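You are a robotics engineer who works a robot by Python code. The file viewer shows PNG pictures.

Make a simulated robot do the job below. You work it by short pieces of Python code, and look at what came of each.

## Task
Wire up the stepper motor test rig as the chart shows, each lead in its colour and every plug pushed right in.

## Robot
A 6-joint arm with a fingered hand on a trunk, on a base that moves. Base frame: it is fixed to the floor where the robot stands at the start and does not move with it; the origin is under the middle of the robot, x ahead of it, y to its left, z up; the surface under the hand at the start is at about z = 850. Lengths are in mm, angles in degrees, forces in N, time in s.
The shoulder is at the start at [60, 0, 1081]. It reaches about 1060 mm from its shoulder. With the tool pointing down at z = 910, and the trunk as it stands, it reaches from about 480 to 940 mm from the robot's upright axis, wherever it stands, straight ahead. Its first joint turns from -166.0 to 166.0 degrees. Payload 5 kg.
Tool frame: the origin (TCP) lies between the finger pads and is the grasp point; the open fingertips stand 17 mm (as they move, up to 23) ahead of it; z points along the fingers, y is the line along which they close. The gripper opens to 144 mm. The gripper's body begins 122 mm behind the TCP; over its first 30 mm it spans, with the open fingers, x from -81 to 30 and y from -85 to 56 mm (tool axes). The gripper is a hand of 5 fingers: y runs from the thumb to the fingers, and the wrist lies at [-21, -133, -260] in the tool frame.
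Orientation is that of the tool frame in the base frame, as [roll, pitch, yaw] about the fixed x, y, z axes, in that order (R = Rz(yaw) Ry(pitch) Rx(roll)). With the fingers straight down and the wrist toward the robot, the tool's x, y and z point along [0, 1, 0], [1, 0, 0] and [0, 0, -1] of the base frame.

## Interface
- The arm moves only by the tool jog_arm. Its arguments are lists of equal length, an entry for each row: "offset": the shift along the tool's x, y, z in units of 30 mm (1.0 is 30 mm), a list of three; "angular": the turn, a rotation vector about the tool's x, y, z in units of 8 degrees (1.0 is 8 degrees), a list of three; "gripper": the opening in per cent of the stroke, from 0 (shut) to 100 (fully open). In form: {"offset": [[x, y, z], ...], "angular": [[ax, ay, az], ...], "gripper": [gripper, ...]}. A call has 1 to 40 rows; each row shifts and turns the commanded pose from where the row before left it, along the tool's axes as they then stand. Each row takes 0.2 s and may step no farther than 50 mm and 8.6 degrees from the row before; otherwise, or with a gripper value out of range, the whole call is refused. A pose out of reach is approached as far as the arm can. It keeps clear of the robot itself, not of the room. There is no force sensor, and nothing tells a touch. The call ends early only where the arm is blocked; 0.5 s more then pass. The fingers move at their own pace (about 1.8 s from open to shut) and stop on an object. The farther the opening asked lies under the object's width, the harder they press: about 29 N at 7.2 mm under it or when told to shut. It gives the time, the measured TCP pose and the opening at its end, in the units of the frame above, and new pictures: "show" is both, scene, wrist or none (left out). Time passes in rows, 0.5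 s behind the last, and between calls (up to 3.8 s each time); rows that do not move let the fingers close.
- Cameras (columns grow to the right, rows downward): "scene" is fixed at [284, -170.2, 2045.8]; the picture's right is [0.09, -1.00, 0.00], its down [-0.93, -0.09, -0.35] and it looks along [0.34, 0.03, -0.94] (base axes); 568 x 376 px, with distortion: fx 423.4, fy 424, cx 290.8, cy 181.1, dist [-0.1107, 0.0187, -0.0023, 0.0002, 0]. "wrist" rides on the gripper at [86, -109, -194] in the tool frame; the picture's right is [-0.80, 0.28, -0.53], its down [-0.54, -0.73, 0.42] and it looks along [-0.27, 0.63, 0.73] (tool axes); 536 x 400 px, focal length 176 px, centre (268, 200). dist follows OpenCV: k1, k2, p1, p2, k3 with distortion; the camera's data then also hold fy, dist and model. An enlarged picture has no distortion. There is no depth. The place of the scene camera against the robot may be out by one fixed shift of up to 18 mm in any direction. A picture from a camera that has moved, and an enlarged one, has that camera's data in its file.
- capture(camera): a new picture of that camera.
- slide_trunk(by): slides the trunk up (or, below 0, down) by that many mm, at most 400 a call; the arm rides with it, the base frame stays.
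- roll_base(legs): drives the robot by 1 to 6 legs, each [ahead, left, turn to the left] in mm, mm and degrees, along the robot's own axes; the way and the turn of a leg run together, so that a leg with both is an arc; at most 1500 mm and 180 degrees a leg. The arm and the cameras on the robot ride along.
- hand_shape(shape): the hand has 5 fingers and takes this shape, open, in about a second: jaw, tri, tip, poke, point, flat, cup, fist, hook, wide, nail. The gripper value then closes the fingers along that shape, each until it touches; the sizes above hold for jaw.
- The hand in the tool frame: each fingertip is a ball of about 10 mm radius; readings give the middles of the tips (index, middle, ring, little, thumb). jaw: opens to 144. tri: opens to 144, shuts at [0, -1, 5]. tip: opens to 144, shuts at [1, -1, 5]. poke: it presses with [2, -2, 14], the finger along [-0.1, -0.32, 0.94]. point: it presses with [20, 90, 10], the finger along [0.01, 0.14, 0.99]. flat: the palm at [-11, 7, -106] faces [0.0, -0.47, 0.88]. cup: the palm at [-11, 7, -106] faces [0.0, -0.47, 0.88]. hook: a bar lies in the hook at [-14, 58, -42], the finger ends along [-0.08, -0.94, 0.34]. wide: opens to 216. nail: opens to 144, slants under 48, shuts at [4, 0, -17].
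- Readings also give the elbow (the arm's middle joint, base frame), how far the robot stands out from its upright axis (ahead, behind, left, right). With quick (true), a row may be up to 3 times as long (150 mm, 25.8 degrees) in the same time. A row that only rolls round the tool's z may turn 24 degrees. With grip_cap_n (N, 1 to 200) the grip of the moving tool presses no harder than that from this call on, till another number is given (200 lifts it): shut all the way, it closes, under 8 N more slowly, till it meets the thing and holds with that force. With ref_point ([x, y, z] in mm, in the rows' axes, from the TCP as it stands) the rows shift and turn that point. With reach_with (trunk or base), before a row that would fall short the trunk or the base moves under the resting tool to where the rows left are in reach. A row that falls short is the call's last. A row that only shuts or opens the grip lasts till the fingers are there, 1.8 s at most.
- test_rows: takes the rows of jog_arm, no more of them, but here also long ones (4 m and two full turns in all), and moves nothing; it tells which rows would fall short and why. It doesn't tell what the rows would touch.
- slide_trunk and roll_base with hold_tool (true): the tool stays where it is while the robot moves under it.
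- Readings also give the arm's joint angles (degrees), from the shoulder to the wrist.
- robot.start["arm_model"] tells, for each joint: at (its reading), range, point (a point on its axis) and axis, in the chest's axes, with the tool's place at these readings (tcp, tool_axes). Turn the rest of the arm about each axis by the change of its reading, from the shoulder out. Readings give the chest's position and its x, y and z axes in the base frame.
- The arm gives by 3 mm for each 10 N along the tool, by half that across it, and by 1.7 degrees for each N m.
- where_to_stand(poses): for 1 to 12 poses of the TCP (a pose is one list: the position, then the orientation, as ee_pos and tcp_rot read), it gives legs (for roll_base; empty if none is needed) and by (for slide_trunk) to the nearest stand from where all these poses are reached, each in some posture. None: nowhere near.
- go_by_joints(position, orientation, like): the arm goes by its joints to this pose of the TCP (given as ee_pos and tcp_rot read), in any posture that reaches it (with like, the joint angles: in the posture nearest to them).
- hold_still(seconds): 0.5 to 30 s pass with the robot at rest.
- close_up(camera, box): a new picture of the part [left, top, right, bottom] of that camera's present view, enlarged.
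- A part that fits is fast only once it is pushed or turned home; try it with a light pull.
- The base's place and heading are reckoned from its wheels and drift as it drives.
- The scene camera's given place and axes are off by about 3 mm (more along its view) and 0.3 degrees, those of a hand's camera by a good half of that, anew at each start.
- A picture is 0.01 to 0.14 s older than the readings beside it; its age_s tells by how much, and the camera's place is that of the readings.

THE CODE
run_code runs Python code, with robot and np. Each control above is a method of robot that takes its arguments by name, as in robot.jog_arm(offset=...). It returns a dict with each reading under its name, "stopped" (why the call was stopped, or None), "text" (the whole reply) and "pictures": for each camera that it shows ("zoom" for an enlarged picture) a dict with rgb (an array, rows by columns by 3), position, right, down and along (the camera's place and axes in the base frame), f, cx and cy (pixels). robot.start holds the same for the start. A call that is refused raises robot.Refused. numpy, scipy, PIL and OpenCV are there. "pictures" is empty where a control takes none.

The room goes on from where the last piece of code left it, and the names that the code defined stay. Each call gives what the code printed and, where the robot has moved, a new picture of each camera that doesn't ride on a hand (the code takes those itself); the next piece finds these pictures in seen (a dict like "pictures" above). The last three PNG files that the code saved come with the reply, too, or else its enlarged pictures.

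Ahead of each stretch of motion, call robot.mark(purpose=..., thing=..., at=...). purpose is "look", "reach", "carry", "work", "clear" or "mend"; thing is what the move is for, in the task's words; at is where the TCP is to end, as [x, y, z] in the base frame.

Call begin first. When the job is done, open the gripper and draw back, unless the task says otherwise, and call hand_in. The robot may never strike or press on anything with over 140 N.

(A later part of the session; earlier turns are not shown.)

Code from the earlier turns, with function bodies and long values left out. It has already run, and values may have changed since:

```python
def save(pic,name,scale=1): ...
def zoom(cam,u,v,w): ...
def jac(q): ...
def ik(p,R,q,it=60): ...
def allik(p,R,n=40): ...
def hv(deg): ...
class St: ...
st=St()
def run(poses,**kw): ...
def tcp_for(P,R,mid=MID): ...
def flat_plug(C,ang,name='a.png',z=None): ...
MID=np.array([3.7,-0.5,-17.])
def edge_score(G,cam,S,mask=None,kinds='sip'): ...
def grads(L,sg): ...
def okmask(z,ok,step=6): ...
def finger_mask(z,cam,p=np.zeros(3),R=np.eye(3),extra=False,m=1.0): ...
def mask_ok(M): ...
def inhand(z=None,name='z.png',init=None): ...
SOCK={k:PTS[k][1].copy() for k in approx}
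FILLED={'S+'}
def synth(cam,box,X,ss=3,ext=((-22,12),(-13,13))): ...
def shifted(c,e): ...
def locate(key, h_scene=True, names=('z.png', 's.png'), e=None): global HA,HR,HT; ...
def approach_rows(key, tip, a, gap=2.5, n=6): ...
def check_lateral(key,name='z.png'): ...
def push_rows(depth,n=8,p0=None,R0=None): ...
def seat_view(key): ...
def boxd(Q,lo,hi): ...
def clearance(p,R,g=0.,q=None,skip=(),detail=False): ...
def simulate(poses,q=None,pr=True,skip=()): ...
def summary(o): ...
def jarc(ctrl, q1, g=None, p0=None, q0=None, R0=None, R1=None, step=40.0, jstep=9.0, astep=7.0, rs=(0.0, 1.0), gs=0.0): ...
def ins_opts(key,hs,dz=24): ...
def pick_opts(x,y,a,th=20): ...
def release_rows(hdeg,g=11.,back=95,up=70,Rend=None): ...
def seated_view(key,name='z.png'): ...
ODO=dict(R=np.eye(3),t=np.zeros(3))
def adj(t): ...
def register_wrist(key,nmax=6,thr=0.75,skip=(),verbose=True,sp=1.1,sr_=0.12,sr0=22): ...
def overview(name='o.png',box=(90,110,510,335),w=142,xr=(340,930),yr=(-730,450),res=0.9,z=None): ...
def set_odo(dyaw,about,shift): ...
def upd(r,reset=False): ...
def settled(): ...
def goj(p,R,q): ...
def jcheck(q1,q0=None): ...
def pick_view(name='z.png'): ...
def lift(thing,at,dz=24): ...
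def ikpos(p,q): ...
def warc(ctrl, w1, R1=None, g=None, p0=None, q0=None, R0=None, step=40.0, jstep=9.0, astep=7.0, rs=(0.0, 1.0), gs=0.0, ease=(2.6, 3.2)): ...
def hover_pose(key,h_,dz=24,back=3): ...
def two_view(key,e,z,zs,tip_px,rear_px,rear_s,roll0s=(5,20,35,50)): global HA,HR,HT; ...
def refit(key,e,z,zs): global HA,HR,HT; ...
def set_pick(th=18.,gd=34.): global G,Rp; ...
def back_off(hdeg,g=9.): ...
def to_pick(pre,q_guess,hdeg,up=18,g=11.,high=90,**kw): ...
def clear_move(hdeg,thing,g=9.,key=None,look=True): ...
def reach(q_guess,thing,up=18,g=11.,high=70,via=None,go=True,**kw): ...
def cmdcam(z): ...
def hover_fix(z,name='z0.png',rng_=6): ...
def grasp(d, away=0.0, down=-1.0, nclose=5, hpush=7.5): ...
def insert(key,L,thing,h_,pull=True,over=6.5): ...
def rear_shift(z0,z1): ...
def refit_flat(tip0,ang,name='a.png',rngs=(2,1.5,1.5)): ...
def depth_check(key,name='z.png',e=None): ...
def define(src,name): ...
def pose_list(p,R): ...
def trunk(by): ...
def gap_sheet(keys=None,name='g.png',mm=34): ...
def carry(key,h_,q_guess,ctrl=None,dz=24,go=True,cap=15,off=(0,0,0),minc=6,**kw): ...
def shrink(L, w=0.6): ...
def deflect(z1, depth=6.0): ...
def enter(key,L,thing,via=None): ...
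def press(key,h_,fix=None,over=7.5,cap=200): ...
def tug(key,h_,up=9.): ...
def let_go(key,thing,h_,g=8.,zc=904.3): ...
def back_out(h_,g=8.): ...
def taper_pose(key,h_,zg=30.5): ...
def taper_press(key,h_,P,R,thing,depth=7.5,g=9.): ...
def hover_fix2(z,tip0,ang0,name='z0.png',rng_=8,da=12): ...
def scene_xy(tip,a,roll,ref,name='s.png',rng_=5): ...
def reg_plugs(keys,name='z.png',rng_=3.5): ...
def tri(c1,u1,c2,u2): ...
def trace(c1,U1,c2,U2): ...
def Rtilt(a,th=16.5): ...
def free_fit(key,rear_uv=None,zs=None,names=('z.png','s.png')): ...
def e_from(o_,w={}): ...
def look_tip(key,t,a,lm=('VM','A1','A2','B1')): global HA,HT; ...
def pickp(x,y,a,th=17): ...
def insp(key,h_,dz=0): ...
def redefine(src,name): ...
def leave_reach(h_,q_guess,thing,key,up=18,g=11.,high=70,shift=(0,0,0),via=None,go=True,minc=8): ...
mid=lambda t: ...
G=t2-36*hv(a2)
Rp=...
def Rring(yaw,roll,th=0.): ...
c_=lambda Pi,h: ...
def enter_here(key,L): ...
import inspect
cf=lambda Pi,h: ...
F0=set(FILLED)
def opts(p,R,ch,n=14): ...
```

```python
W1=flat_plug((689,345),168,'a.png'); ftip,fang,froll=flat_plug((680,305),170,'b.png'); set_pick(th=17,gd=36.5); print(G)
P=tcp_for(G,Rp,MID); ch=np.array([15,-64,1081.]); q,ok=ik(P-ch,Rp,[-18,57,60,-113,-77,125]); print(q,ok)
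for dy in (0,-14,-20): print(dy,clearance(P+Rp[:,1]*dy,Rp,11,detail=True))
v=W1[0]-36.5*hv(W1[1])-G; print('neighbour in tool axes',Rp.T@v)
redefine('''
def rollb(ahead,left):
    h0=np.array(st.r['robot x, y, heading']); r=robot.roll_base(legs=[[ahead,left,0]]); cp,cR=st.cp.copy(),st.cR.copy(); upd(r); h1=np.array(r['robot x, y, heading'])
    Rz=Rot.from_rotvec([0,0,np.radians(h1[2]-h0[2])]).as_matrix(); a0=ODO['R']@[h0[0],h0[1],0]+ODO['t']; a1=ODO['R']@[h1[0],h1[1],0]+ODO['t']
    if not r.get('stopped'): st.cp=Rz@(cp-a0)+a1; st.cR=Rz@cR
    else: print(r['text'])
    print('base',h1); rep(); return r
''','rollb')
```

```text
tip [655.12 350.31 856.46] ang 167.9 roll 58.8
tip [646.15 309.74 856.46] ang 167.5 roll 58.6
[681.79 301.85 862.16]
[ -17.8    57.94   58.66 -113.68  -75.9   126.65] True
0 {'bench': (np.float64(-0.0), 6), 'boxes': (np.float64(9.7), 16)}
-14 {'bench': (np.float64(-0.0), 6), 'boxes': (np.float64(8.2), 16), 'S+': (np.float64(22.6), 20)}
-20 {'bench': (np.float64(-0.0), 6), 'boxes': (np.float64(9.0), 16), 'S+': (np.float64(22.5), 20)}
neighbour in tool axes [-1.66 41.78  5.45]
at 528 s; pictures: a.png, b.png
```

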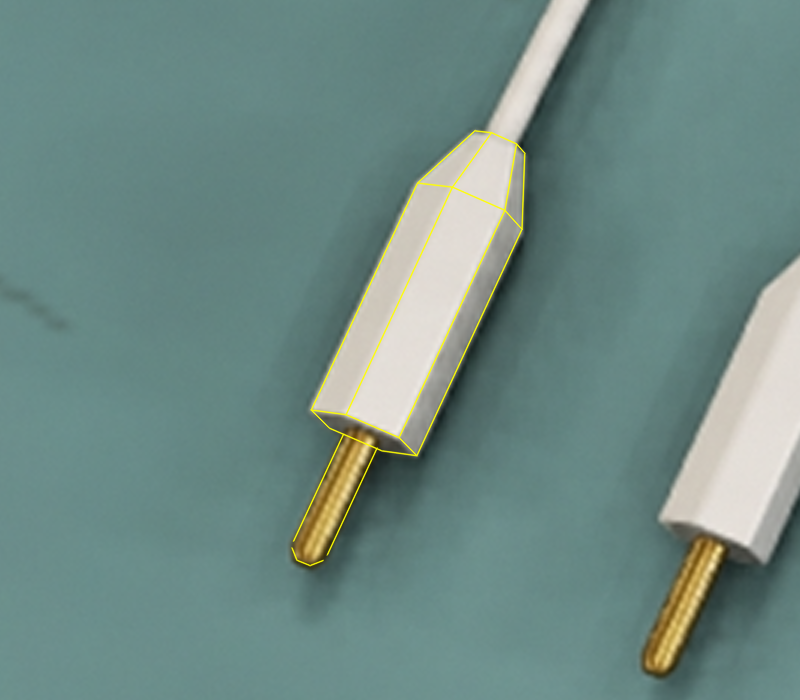

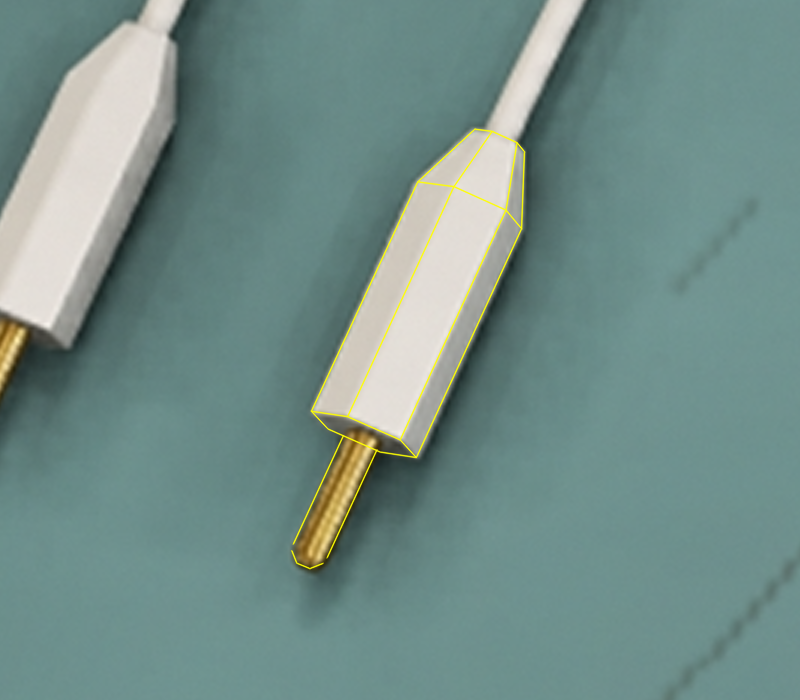

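```python
h=hv(10); p0=st.cp.copy(); ps0=[(p0-h*a+[0,0,b],st.cR,8.) for a,b in ((6,0.5),(19,3),(37,11))]
ps=ps0+warc([p0-h*115+[0,0,70],np.array([600,-470,1070.]),np.array([585,-330,1090.])],[-84,-95,48],g=11.,p0=ps0[-1][0],rs=(0.05,1.0),ease=(1.3,3.2))
o=simulate(ps,pr=False,skip=('mA2',)); print(summary(o))
assert all(x[1] for x in o) and min(x[4][0] for x in o)>8
run(ps)
robot.mark(purpose='reach',thing='white lead plug',at=tcp_for(G,Rp,MID).tolist())
r=rollb(50,160)
ts=overview('o.png',box=(90,90,510,335),xr=(440,1000),yr=(-650,480),res=0.8)
```

```text
{'ok': True, 'n': 14, 'maxstep': np.float64(7.5), 'travel': 61, 'sv': 53, 'clr': [(13, 'mB2'), (28, 'boxes'), (82, 'boxes'), (136, 'boxes'), (173, 'mB2'), (202, 'mB1'), (223, 'PSTEP')], 'q': array([ 36.,  13., 105., -84., -95.,  48.])}
t 531.4 stop None pos [ 585.94 -329.91 1091.5 ] err [0.94 0.09 1.5 ] rot err [-0.2  -0.54  0.11] w 15.1 tips [3.5, 17.3, -14.8] [3.0, -20.1, -16.4] q [ 36.1  13.2 104.6 -83.9 -94.9  47.7] chest 1080.1
base [  8.6 -60.3   0.7]
t 532.7 stop None pos [ 633.4  -160.66 1092.5 ] err [-0.2   3.75  2.5 ] rot err [-0.57 -0.46 -0.21] w 15.1 tips [3.5, 17.3, -14.8] [3.0, -20.1, -16.4] q [ 36.   13.1 104.7 -84.1 -94.7  47.7] chest 1080.9
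at 533 s; pictures: scene, o.png
```

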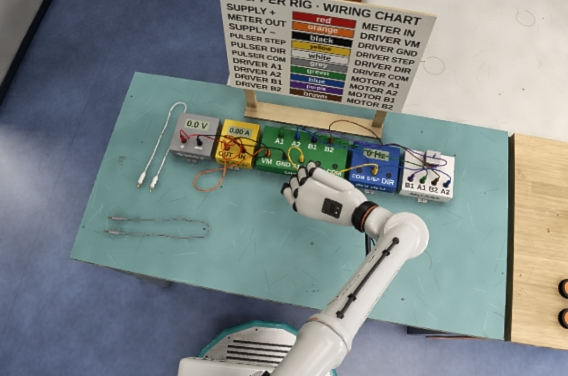

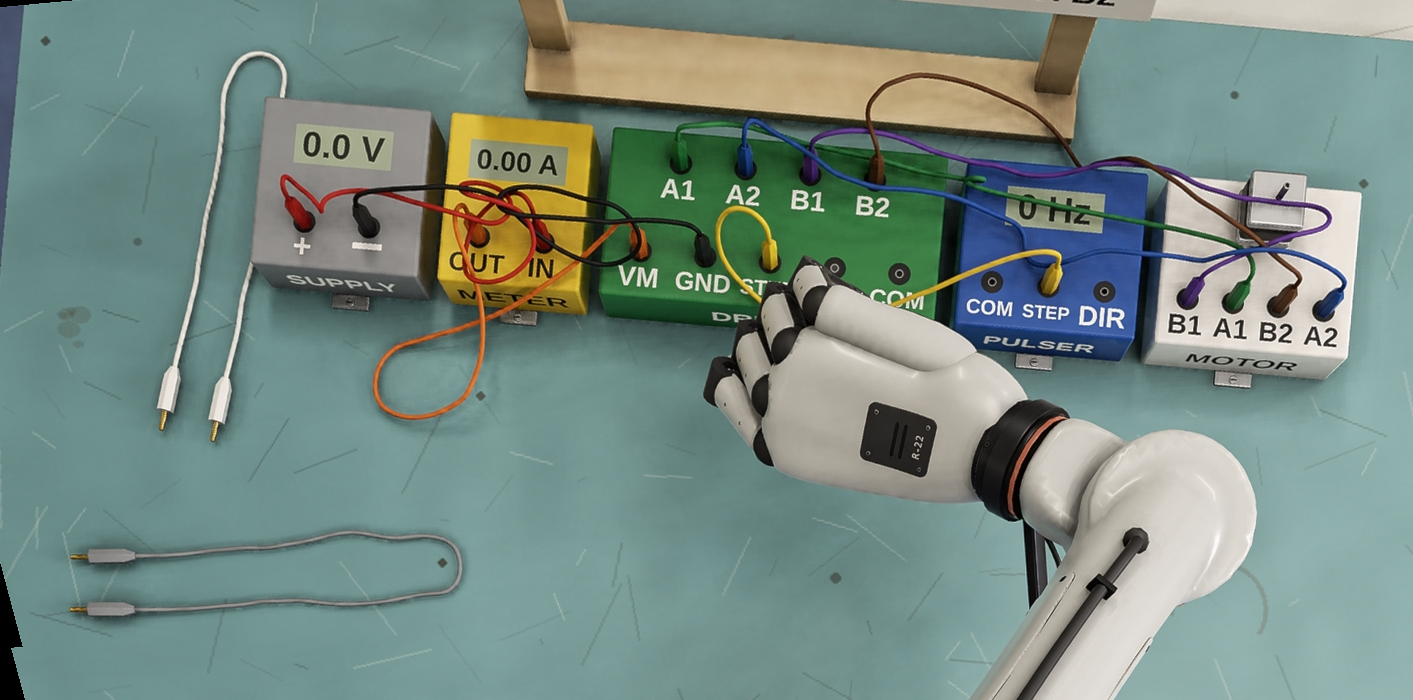

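```python
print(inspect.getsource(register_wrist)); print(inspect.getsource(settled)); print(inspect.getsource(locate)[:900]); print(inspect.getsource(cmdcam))
settled(); w=robot.capture(camera='wrist')['pictures']['wrist']; save(w,'w.png',2)
```

```text
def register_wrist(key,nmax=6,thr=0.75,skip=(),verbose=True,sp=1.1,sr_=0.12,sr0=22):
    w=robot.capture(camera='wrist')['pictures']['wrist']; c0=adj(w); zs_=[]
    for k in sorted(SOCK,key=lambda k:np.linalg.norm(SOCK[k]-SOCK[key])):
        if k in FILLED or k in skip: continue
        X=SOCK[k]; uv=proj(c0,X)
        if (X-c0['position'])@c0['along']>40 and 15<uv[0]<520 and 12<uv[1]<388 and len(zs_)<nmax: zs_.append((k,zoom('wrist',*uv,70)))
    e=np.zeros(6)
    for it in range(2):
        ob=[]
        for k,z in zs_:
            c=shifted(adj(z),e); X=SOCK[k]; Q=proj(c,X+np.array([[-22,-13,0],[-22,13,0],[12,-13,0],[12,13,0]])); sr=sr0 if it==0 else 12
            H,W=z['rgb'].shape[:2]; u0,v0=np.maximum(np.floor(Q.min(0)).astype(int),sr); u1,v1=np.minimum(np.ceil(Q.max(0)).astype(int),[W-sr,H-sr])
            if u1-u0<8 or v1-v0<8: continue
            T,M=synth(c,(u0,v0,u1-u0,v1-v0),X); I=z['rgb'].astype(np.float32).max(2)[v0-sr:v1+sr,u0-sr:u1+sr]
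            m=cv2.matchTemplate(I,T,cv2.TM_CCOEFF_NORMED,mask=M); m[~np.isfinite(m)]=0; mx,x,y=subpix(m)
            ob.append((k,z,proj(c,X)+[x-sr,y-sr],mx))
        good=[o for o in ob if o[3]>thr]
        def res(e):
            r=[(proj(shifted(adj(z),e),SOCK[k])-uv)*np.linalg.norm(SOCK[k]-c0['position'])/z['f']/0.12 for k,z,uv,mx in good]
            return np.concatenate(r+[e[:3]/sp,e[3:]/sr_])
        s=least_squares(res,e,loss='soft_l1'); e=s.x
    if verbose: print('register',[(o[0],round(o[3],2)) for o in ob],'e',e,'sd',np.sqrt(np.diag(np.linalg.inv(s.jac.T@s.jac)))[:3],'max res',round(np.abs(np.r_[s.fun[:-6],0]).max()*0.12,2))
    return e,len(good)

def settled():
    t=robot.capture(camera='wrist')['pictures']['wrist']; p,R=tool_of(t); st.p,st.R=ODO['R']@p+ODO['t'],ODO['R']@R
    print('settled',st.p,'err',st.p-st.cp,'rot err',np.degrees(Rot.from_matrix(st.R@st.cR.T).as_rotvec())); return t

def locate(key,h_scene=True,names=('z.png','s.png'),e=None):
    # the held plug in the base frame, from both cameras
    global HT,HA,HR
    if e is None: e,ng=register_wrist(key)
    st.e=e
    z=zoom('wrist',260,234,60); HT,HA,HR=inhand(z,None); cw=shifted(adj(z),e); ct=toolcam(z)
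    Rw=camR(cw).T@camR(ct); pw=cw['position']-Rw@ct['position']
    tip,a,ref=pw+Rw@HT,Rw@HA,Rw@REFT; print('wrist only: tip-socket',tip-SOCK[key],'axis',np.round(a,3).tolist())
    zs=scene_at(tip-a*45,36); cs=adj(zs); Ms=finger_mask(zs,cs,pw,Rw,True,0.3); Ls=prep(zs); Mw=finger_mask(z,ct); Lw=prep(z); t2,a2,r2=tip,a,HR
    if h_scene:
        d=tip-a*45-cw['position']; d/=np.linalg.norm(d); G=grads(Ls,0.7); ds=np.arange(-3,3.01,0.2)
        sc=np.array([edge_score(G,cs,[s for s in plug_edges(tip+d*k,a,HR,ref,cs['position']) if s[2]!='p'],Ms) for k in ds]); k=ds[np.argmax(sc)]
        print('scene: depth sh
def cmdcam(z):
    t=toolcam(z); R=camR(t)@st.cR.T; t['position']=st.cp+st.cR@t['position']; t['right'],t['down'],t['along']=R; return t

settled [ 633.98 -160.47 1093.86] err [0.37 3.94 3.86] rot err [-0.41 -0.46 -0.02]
at 533 s; pictures: w.png
```

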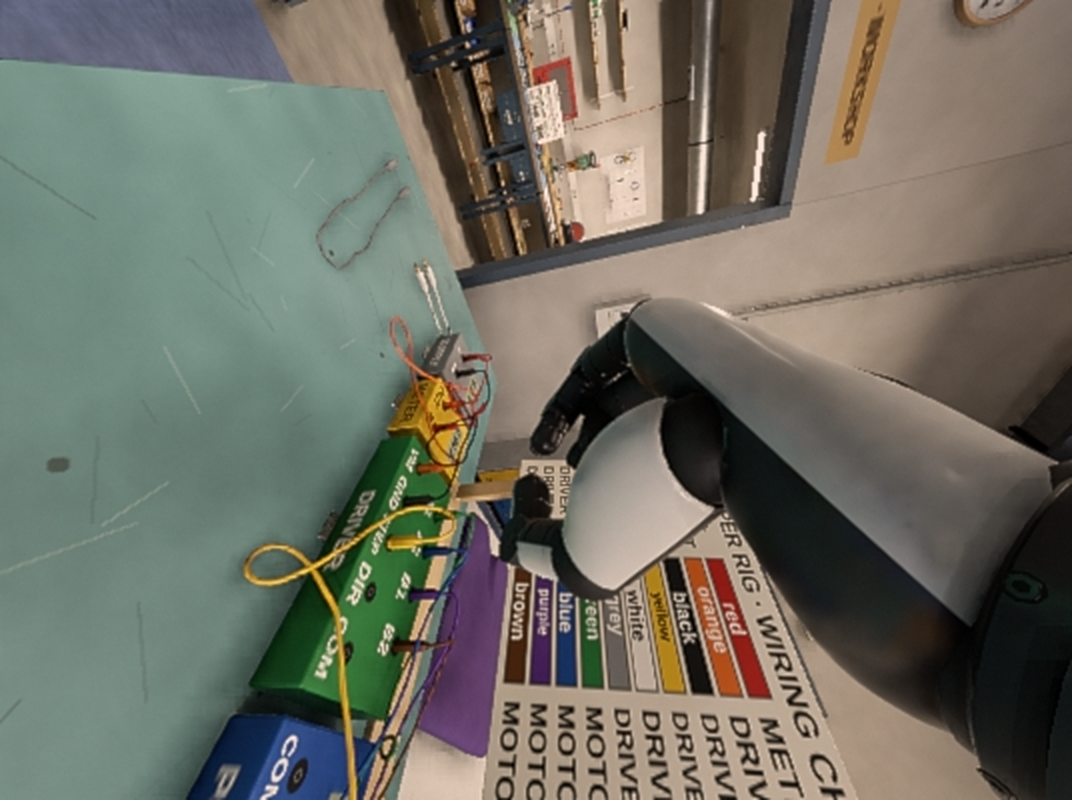

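```python
e,ng=register_wrist('DIR',sp=4,sr_=0.3,sr0=60)
o_=reg_plugs(['B2','B1','STEP','VM','S+'],rng_=5); print(e_from(o_))
```

```text
register [('DIR', 0.98), ('COM', 0.6)] e [-0.03 -1.99 -0.82  0.05 -0.03  0.06] sd [3.34 2.24 2.89] max res 0.0
B2 n [-0.18  0.98  0.  ] seen off: side 2.82 up 2.51 score 3457
B1 n [-0.3   0.95  0.  ] seen off: side 2.85 up 1.96 score 3596
STEP n [-0.43  0.9   0.  ] seen off: side 2.37 up 1.78 score 3926
VM n [-0.6  0.8  0. ] seen off: side 2.86 up 1.37 score 3144
S+ n [-0.82  0.57  0.  ] seen off: side 4.09 up 1.16 score 2630
[ 3.03 -1.85 -1.78  0.    0.    0.  ]
at 533 s; pictures: none, as the robot has not moved
```

```python
ODO['t']=ODO['t']+[1.5,-2.2,0]; st.ch=st.ch+[1.5,-2.2,0]; settled(); st.cp[:2]=st.p[:2]-[0.5,0.3]
z=reach([-18,57,60,-113,-77,125],'white lead plug',via=np.array([630,60,1090.]),high=90)
d=hover_fix(z)
```

```text
settled [ 635.48 -162.67 1093.86] err [1.87 1.74 3.86] rot err [-0.41 -0.46 -0.02]
{'ok': True, 'n': 17, 'maxstep': np.float64(7.4), 'travel': 90, 'sv': 54, 'clr': [(205, 'STEP'), (195, 'STEP'), (189, 'GND'), (181, 'MIN'), (164, 'MOUT'), (125, 'S-'), (77, 'S+'), (40, 'boxes'), (18, 'boxes')], 'q': array([ -18.,   57.,   59., -114.,  -77.,  128.])}
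t 537.3 stop None pos [682.95 300.29 862.4 ] err [ 2.45 -2.36 -0.42] rot err [-0.55 -0.29  0.01] w 15.1 tips [3.5, 17.3, -14.8] [3.0, -20.1, -16.4] q [ -16.7   56.3   58.5 -114.3  -77.3  128.4] chest 1080.9
plug seen off by [-3.38  3.34  0.  ]
at 537 s; pictures: scene, z.png, z0.png
```

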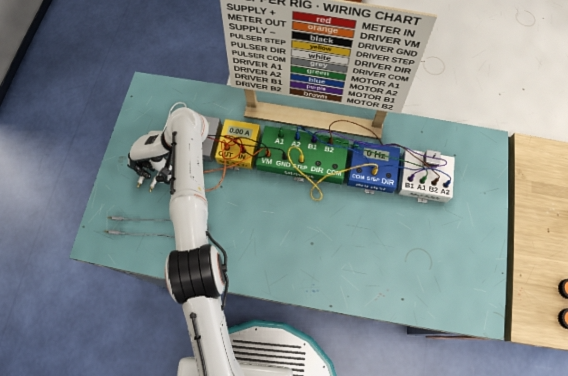

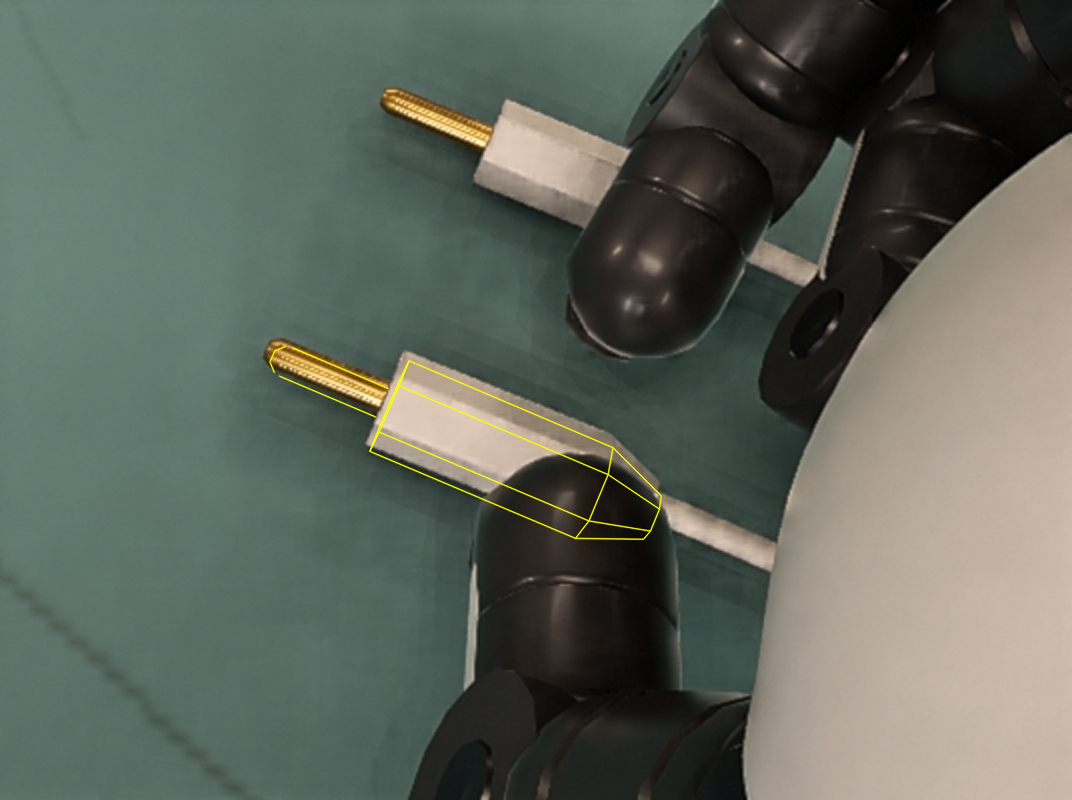

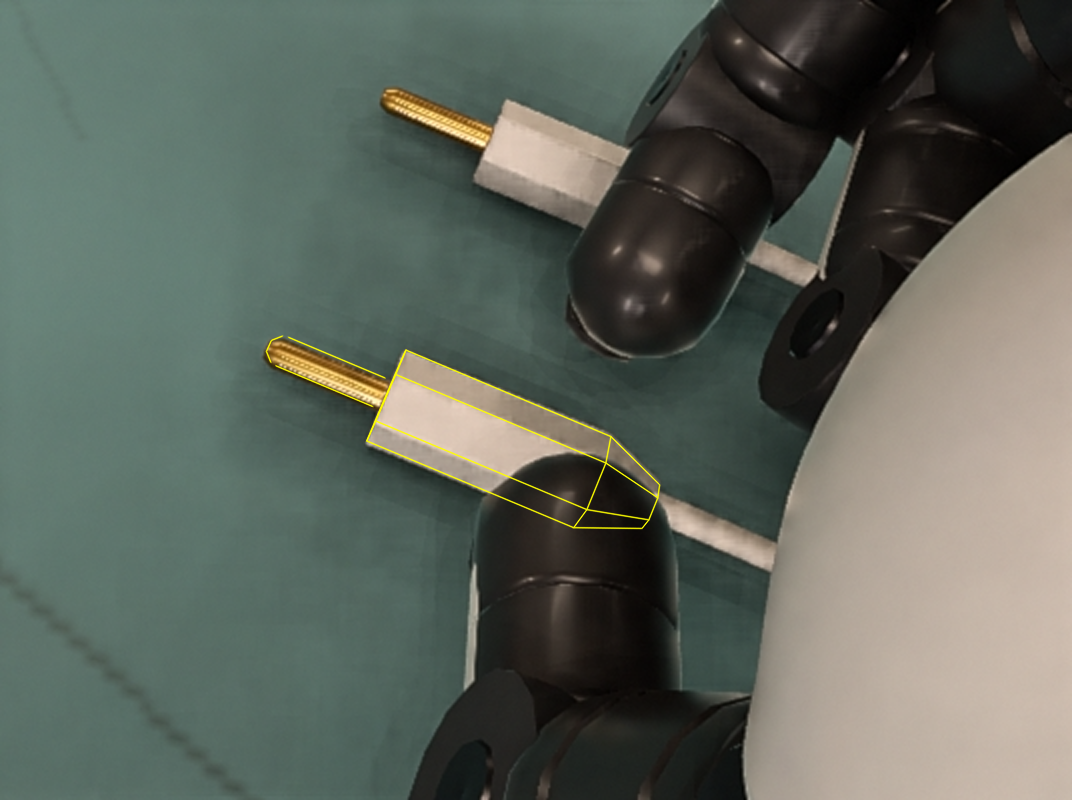

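```python
yv=Rp[:,1]; a_=hv(fang); P=tcp_for(G+d+a_*3.5,Rp,MID); far=15+5.7; hp_=7.0
ps=[(P+[0,0,z_]-yv*y_,Rp,st.g) for z_,y_ in ((13,0),(9,0),(hp_,2),(hp_,far*.4),(hp_,far*.75),(hp_,far),(hp_,far-1))]
o=simulate(ps,pr=False); print(summary(o)); run(ps)
z=zoom('wrist',262,232,100); t_,an_=hover_fix2(z,ftip+d-yv*12,fang,rng_=10,da=24); print(an_)
```

```text
{'ok': True, 'n': 7, 'maxstep': np.float64(2.1), 'travel': 6, 'sv': 55, 'clr': [(13, 'bench'), (7, 'bench'), (7, 'bench'), (7, 'bench')], 'q': array([ -17.,   54.,   64., -113.,  -75.,  124.])}
t 538.8 stop None pos [672.6  283.06 852.1 ] err [ 3.16 -4.45  0.28] rot err [-0.46 -0.31 -0.02] w 15.1 tips [3.5, 17.3, -14.8] [3.0, -20.1, -16.4] q [ -15.6   54.3   63.6 -114.1  -75.3  124.4] chest 1080.8
[1.25 5.24 6.23] [637.83 296.52 856.46]
173.7489236682791
at 539 s; pictures: scene, z0.png
```

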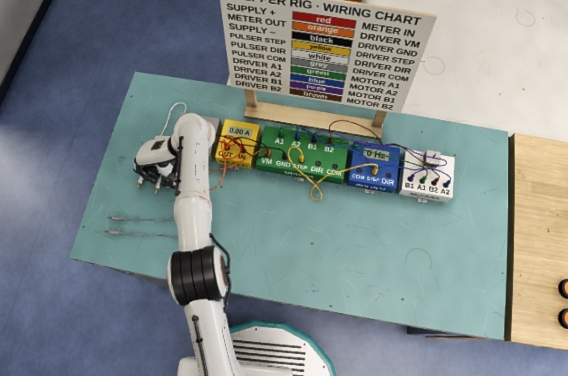

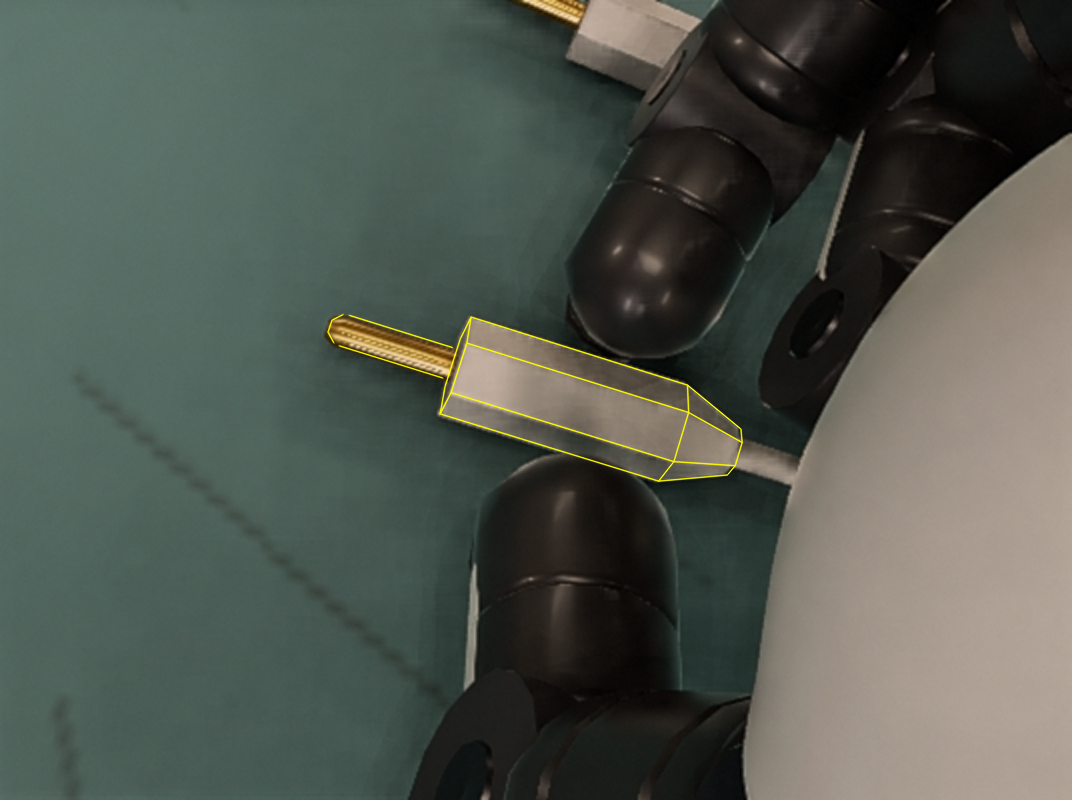

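```python
ftip,fang=t_.copy(),an_; set_pick(th=17,gd=36.5); print(G, clearance(tcp_for(G,Rp,MID),Rp,11,detail=True))
grasp(np.zeros(3),away=0,down=-1.2)
lift('white lead to driver DIR',insp('DIR',10)[0]); HT,HA,HR=inhand()
```

```text
[674.11 292.54 862.16] {'bench': (np.float64(-0.0), 6), 'boxes': (np.float64(13.2), 16)}
t 541.4 stop None pos [676.79 288.57 843.1 ] err [ 4.04 -4.62 -0.52] rot err [-0.71 -0.32 -0.37] w 7.3 tips [4.6, 13.5, -16.3] [3.0, -14.5, -19.1] q [ -16.3   59.5   55.5 -113.7  -82.   125.7] chest 1080.8
t 542.5 stop None pos [677.09 288.27 865.6 ] err [ 4.34 -4.92 -2.02] rot err [-0.71 -0.32 -0.47] w 4.1 tips [5.1, 11.5, -15.9] [2.7, -13.6, -18.0] q [ -16.2   57.6   55.4 -113.5  -83.9  127.8] chest 1080.8
in hand: score 1954 tip [36.53 -0.06  1.33] a [0.957, 0.007, 0.291] theta 16.9 roll 36.9 grip at 33.6
at 542 s; pictures: scene, z1.png, z.png
```

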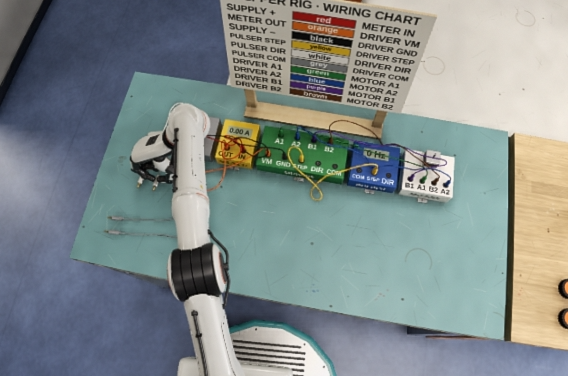

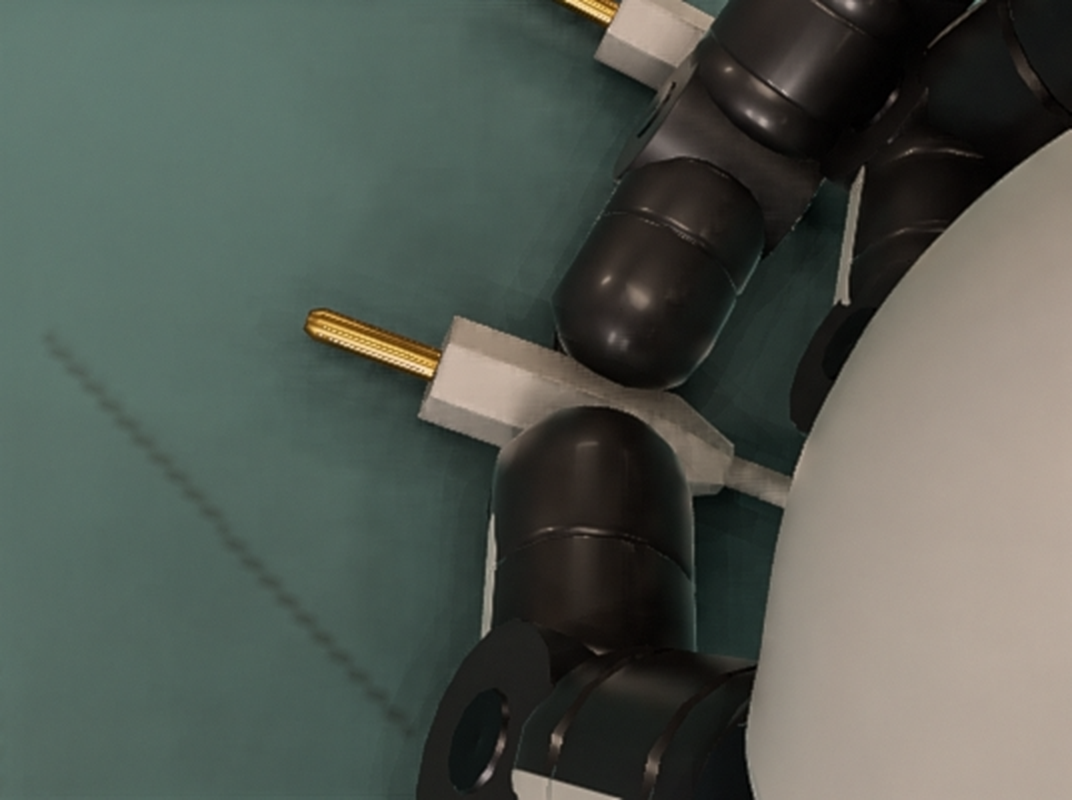

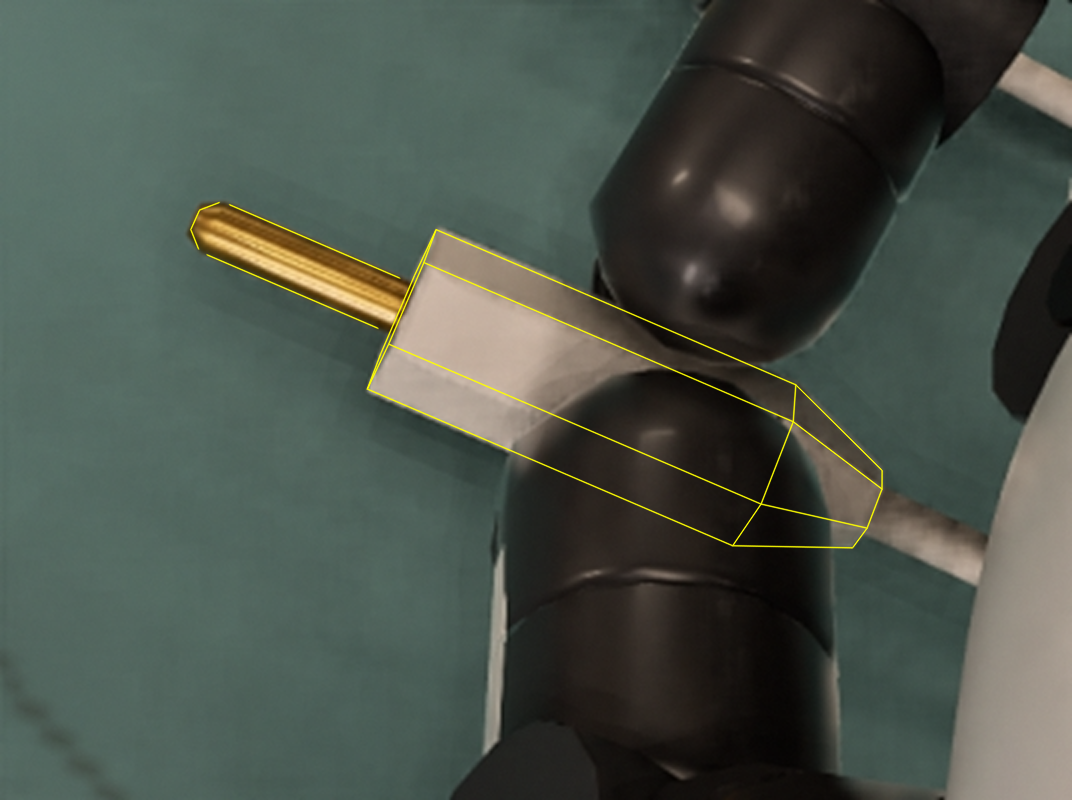

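```python
for x,y,a in ((690,300,80),(670,290,80),(650,280,80),(630,270,80),(670,290,110),(690,320,130),(700,330,160),(670,290,60)):
    p,R=pickp(x,y,a); print((x,y,a),{k:float(v[0]) for k,v in clearance(p,R,11,detail=True).items()},opts(p,R,st.ch,10))
tail=np.array([708,339,856.])
cf=lambda Pi,h:[st.cp+[-90,20,200],np.array([580,330,1500.]),np.array([480,-60,1330.]),np.array([520,-260,1000.]),Pi+[-70,-10,50]]
carry('DIR',10,[30,38,107,-56,-79,-23],ctrl=cf,go=False,step=45,rs=(0.05,0.85))
for p,R,g in st.ps: print(np.round(p),round(np.linalg.norm(p+R@(HT-HA*52)-tail)),np.round(R@HA,2))
```

```text
(690, 300, 80) {'bench': -1.0} [[-32, 35, 100, 121, -17, -70, 22], [-32, 35, 100, -68, 17, 102, 22]]
(670, 290, 80) {'bench': -1.0} [[-32, 32, 105, 113, -16, -62, 20], [-32, 32, 105, -75, 16, 109, 20]]
(650, 280, 80) {'bench': -1.0} [[-32, 29, 109, 106, -16, -55, 20], [-32, 29, 109, -82, 16, 117, 20]]
(630, 270, 80) {'bench': -1.0} [[-33, 27, 114, -89, 16, 125, 19], [-33, 27, 114, 99, -16, -47, 19]]
(670, 290, 110) {'bench': -1.0} [[-23, 34, 101, -113, -15, 134, 19], [-23, 34, 101, 60, 15, -53, 19]]
(690, 320, 130) {'bench': -1.0, 'boxes': 9.6} [[-21, 43, 85, -116, -35, 132, 45], [-21, 43, 85, 46, 35, -66, 45]]
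(700, 330, 160) {'bench': -1.0, 'boxes': 21.2} [[-19, 59, 57, -115, -70, 132, 52], [-19, 59, 57, 26, 70, -87, 54]]
(670, 290, 60) {'bench': -1.0} [[-38, 34, 101, 125, -36, -44, 45], [-38, 34, 101, -74, 36, 118, 45]]
seated: {'bench': (np.float64(24.8), 24), 'boxes': (np.float64(8.3), 6), 'STEP': (np.float64(14.0), 7)} [ 32.  44.  96. -66. -87. -14.]
{'ok': True, 'n': 28, 'maxstep': np.float64(8.5), 'travel': 184, 'sv': 53, 'clr': [(38, 'bench'), (109, 'bench'), (189, 'bench'), (253, 'S+'), (306, 'S+'), (352, 'S-'), (380, 'MOUT'), (380, 'MIN'), (344, 'bench'), (282, 'bench'), (218, 'bench'), (154, 'bench'), (94, 'boxes'), (40, 'STEP')], 'q': array([ 32.,  40.,  97., -67., -87., -10.])}
NOT RUN
[666. 295. 883.] 64 [-0.99  0.11 -0.  ]
[655. 297. 914.] 88 [-0.99  0.1  -0.02]
[643. 299. 954.] 127 [-1.    0.06 -0.07]
[632. 299. 996.] 168 [-0.99  0.01 -0.14]
[ 622.  296. 1036.] 211 [-0.97 -0.03 -0.23]
[ 613.  291. 1074.] 251 [-0.94 -0.07 -0.32]
[ 605.  283. 1108.] 289 [-0.91 -0.09 -0.41]
[ 597.  272. 1141.] 325 [-0.85 -0.11 -0.51]
[ 589.  258. 1171.] 360 [-0.79 -0.11 -0.6 ]
[ 581.  239. 1199.] 394 [-0.72 -0.1  -0.68]
[ 573.  215. 1223.] 426 [-0.64 -0.09 -0.76]
[ 565.  184. 1241.] 456 [-0.55 -0.06 -0.83]
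[ 559.  148. 1251.] 481 [-0.45 -0.04 -0.89]
[ 554.  108. 1253.] 502 [-0.36 -0.02 -0.93]
[ 551.   66. 1246.] 519 [-0.27 -0.01 -0.96]
[ 550.   26. 1232.] 531 [-0.19 -0.   -0.98]
[ 553.  -12. 1213.] 540 [-0.13 -0.   -0.99]
[ 557.  -48. 1190.] 548 [-0.09 -0.   -1.  ]
[ 565.  -81. 1165.] 554 [-0.06 -0.   -1.  ]
[ 576. -112. 1137.] 559 [-0.04  0.   -1.  ]
[ 591. -139. 1107.] 563 [-0.03  0.01 -1.  ]
[ 611. -162. 1077.] 566 [-0.02  0.01 -1.  ]
[ 635. -180. 1048.] 566 [-0.01  0.01 -1.  ]
[ 666. -191. 1020.] 564 [-0.03  0.02 -1.  ]
[ 702. -194.  997.] 558 [-0.03  0.02 -1.  ]
[ 737. -191.  979.] 550 [-0.02  0.01 -1.  ]
[ 761. -187.  967.] 545 [-0.01  0.   -1.  ]
[ 772. -185.  960.] 542 [-0.  0. -1.]
at 542 s; pictures: none, as the robot has not moved
```

```python
cf=lambda Pi,h:[st.cp+[-90,20,200],np.array([580,330,1480.]),np.array([520,-50,1330.]),np.array([580,-230,1040.]),Pi+[-45,-8,55]]
if carry('DIR',10,[30,38,107,-56,-79,-23],ctrl=cf,off=(-2,0,0),step=45,rs=(0.05,0.85)):
    LW,LB=locate('DIR')
    ts=overview('o.png',box=(90,90,510,335),xr=(440,1000),yr=(-650,480),res=0.8)
```

```text
seated: {'bench': (np.float64(24.8), 24), 'boxes': (np.float64(8.3), 6), 'STEP': (np.float64(14.0), 7)} [ 32.  44.  96. -66. -87. -14.]
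{'ok': True, 'n': 28, 'maxstep': np.float64(8.4), 'travel': 177, 'sv': 53, 'clr': [(38, 'bench'), (107, 'bench'), (184, 'bench'), (245, 'S+'), (293, 'S+'), (336, 'S-'), (367, 'MOUT'), (369, 'MIN'), (343, 'VM'), (299, 'bench'), (236, 'bench'), (172, 'STEP'), (101, 'STEP'), (41, 'STEP')], 'q': array([ 32.,  39.,  97., -67., -87., -10.])}
t 549.2 stop None pos [ 770.59 -189.33  965.4 ] err [ 0.19 -4.39  4.97] rot err [-0.39 -0.33 -0.29] w 2.5 tips [4.4, 11.9, -16.0] [3.2, -13.2, -17.8] q [ 32.5  38.7  97.6 -67.  -86.5 -10. ] chest 1081.3
register [('DIR', 0.8), ('COM', 0.94), ('PCOM', 0.94)] e [-0.47 -0.34  1.23 -0.16  0.04  0.07] sd [0.51 0.38 0.41] max res 0.21
in hand: score 2195 tip [37.26 -0.16 -0.49] a [0.966, 0.021, 0.259] theta 15.0 roll 32.4 grip at 33.9
wrist only: tip-socket [-7.77 -4.38 28.95] axis [-0.032, 0.004, -0.999]
scene: depth shift -3.0 score 0 median 0
both: tip-socket [-9.39 -5.62 28.54] axis [-0.021, 0.014, -1.0] tool [38.18 -1.1  -2.1 ]
true tool - commanded [-1.05 -3.32  5.15] [-0.18 -0.23 -0.06]
at 549 s; pictures: scene, z.png, s.png, o.png
```

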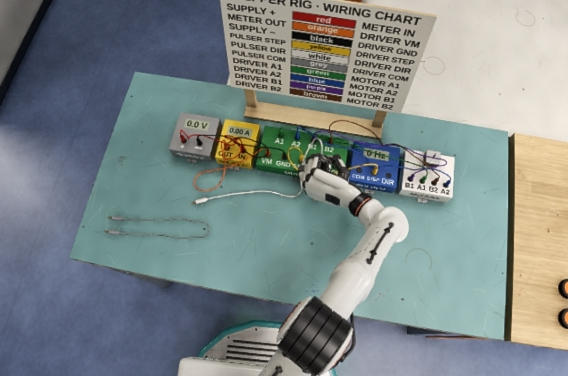

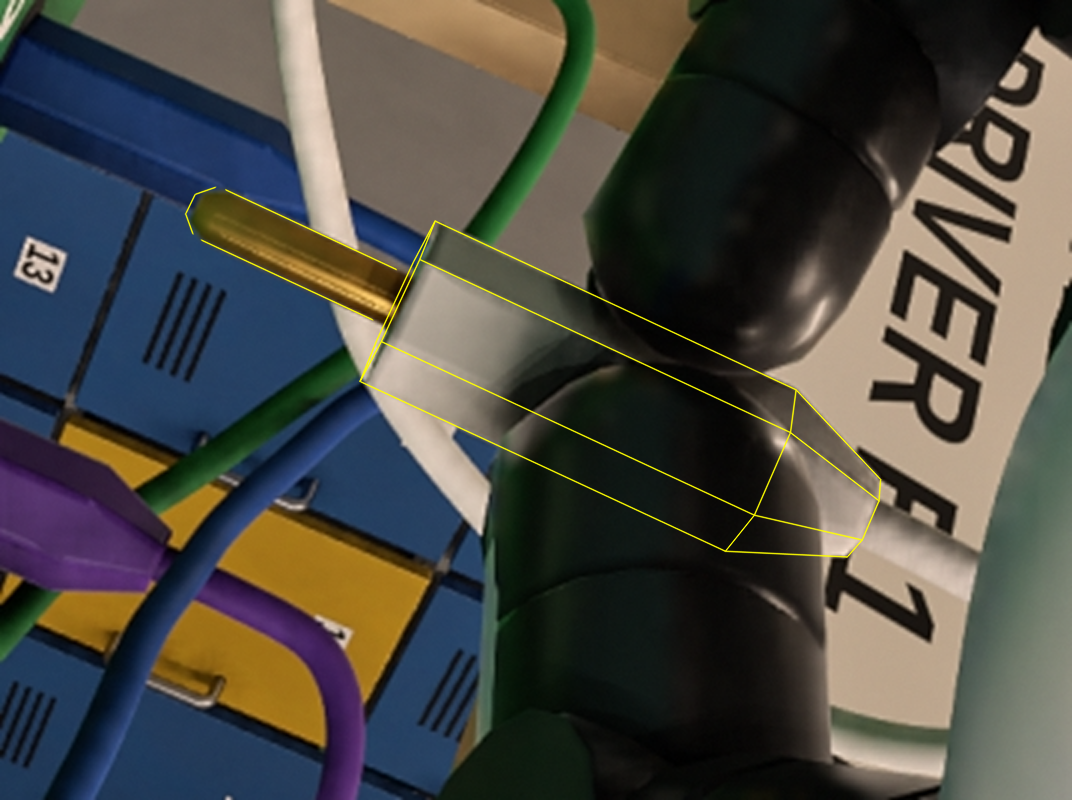

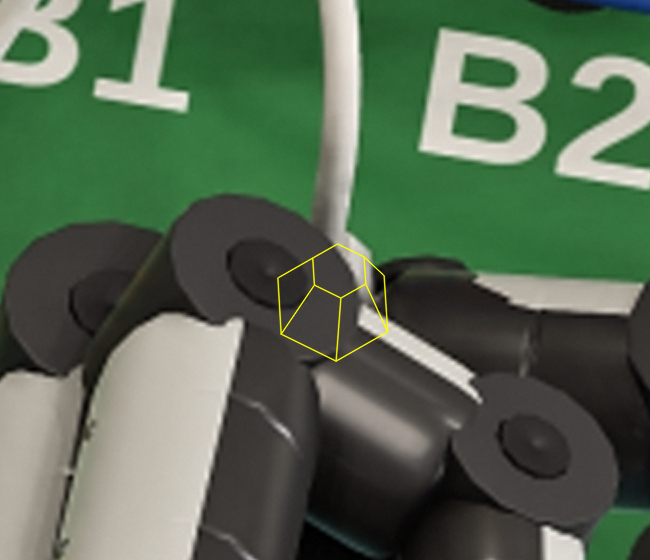

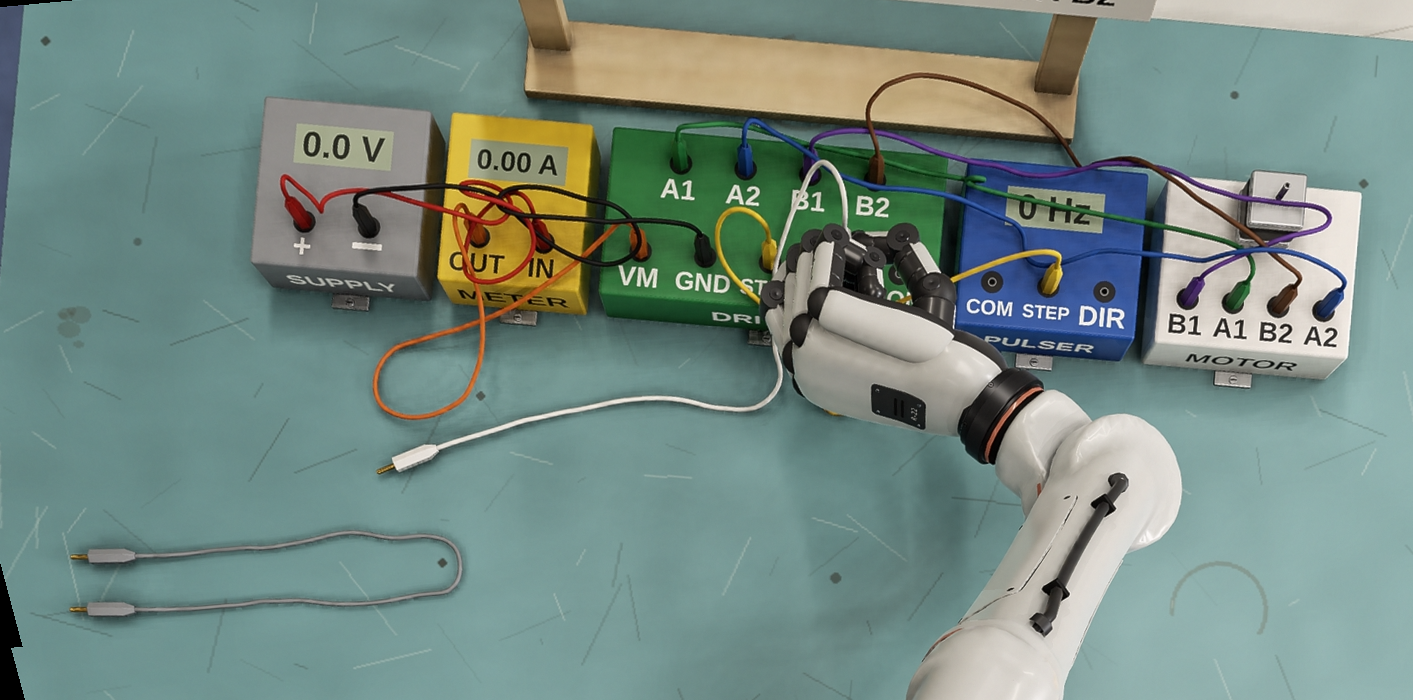

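```python
o_=reg_plugs(['STEP','GND','B2','B1','PSTEP'],name='z2.png'); e=e_from(o_); print(e)
LW2,_=locate('DIR',h_scene=False,e=e)
LS=shrink(LW2); print(LS[0]-SOCK['DIR'],LS[1])
e1,_=register_wrist('DIR'); LW1,_=locate('DIR',h_scene=False,e=e1); LS1=shrink(LW1); print(LS1[0]-SOCK['DIR'],LS1[1])
save(zoom('wrist',235,222,100),'z1.png',2)
```

```text
STEP n [-0.72  0.7   0.  ] seen off: side 0.1 up -1.72 score 3608
GND n [-0.78  0.62  0.  ] seen off: side 0.95 up -1.83 score 4368
B2 n [-0.41  0.91  0.  ] seen off: side 0.66 up -2.28 score 2763
B1 n [-0.54  0.84  0.  ] seen off: side 0.8 up -1.93 score 3611
PSTEP n [0.13 0.99 0.  ] seen off: side 3.56 up -3.76 score 894
[-2.06 -2.61  1.93  0.    0.    0.  ]
in hand: score 2146 tip [37.21 -0.07 -0.32] a [0.965, 0.022, 0.262] theta 15.2 roll 32.5 grip at 33.9
wrist only: tip-socket [-9.38 -6.35 29.16] axis [-0.029, 0.004, -1.0]
true tool - commanded [-2.8  -5.3   5.34] [-0.34 -0.2   0.01]
depth off nominal 0.47; depth off nominal 0.23; 
[-9.6  -6.52 29.17] [-0.03  0.   -1.  ]
register [('DIR', 0.8), ('COM', 0.94), ('PCOM', 0.94)] e [-0.47 -0.34  1.23 -0.16  0.04  0.07] sd [0.51 0.38 0.41] max res 0.21
in hand: score 2199 tip [37.19 -0.05 -0.32] a [0.965, 0.022, 0.261] theta 15.1 roll 32.6 grip at 33.8
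wrist only: tip-socket [-7.61 -4.24 28.96] axis [-0.03, 0.006, -1.0]
true tool - commanded [-1.05 -3.32  5.15] [-0.18 -0.23 -0.06]
depth off nominal 0.48; depth off nominal 0.28; 
[-7.84 -4.42 28.97] [-0.03  0.   -1.  ]
at 549 s; pictures: z.png, s.png, z1.png
```

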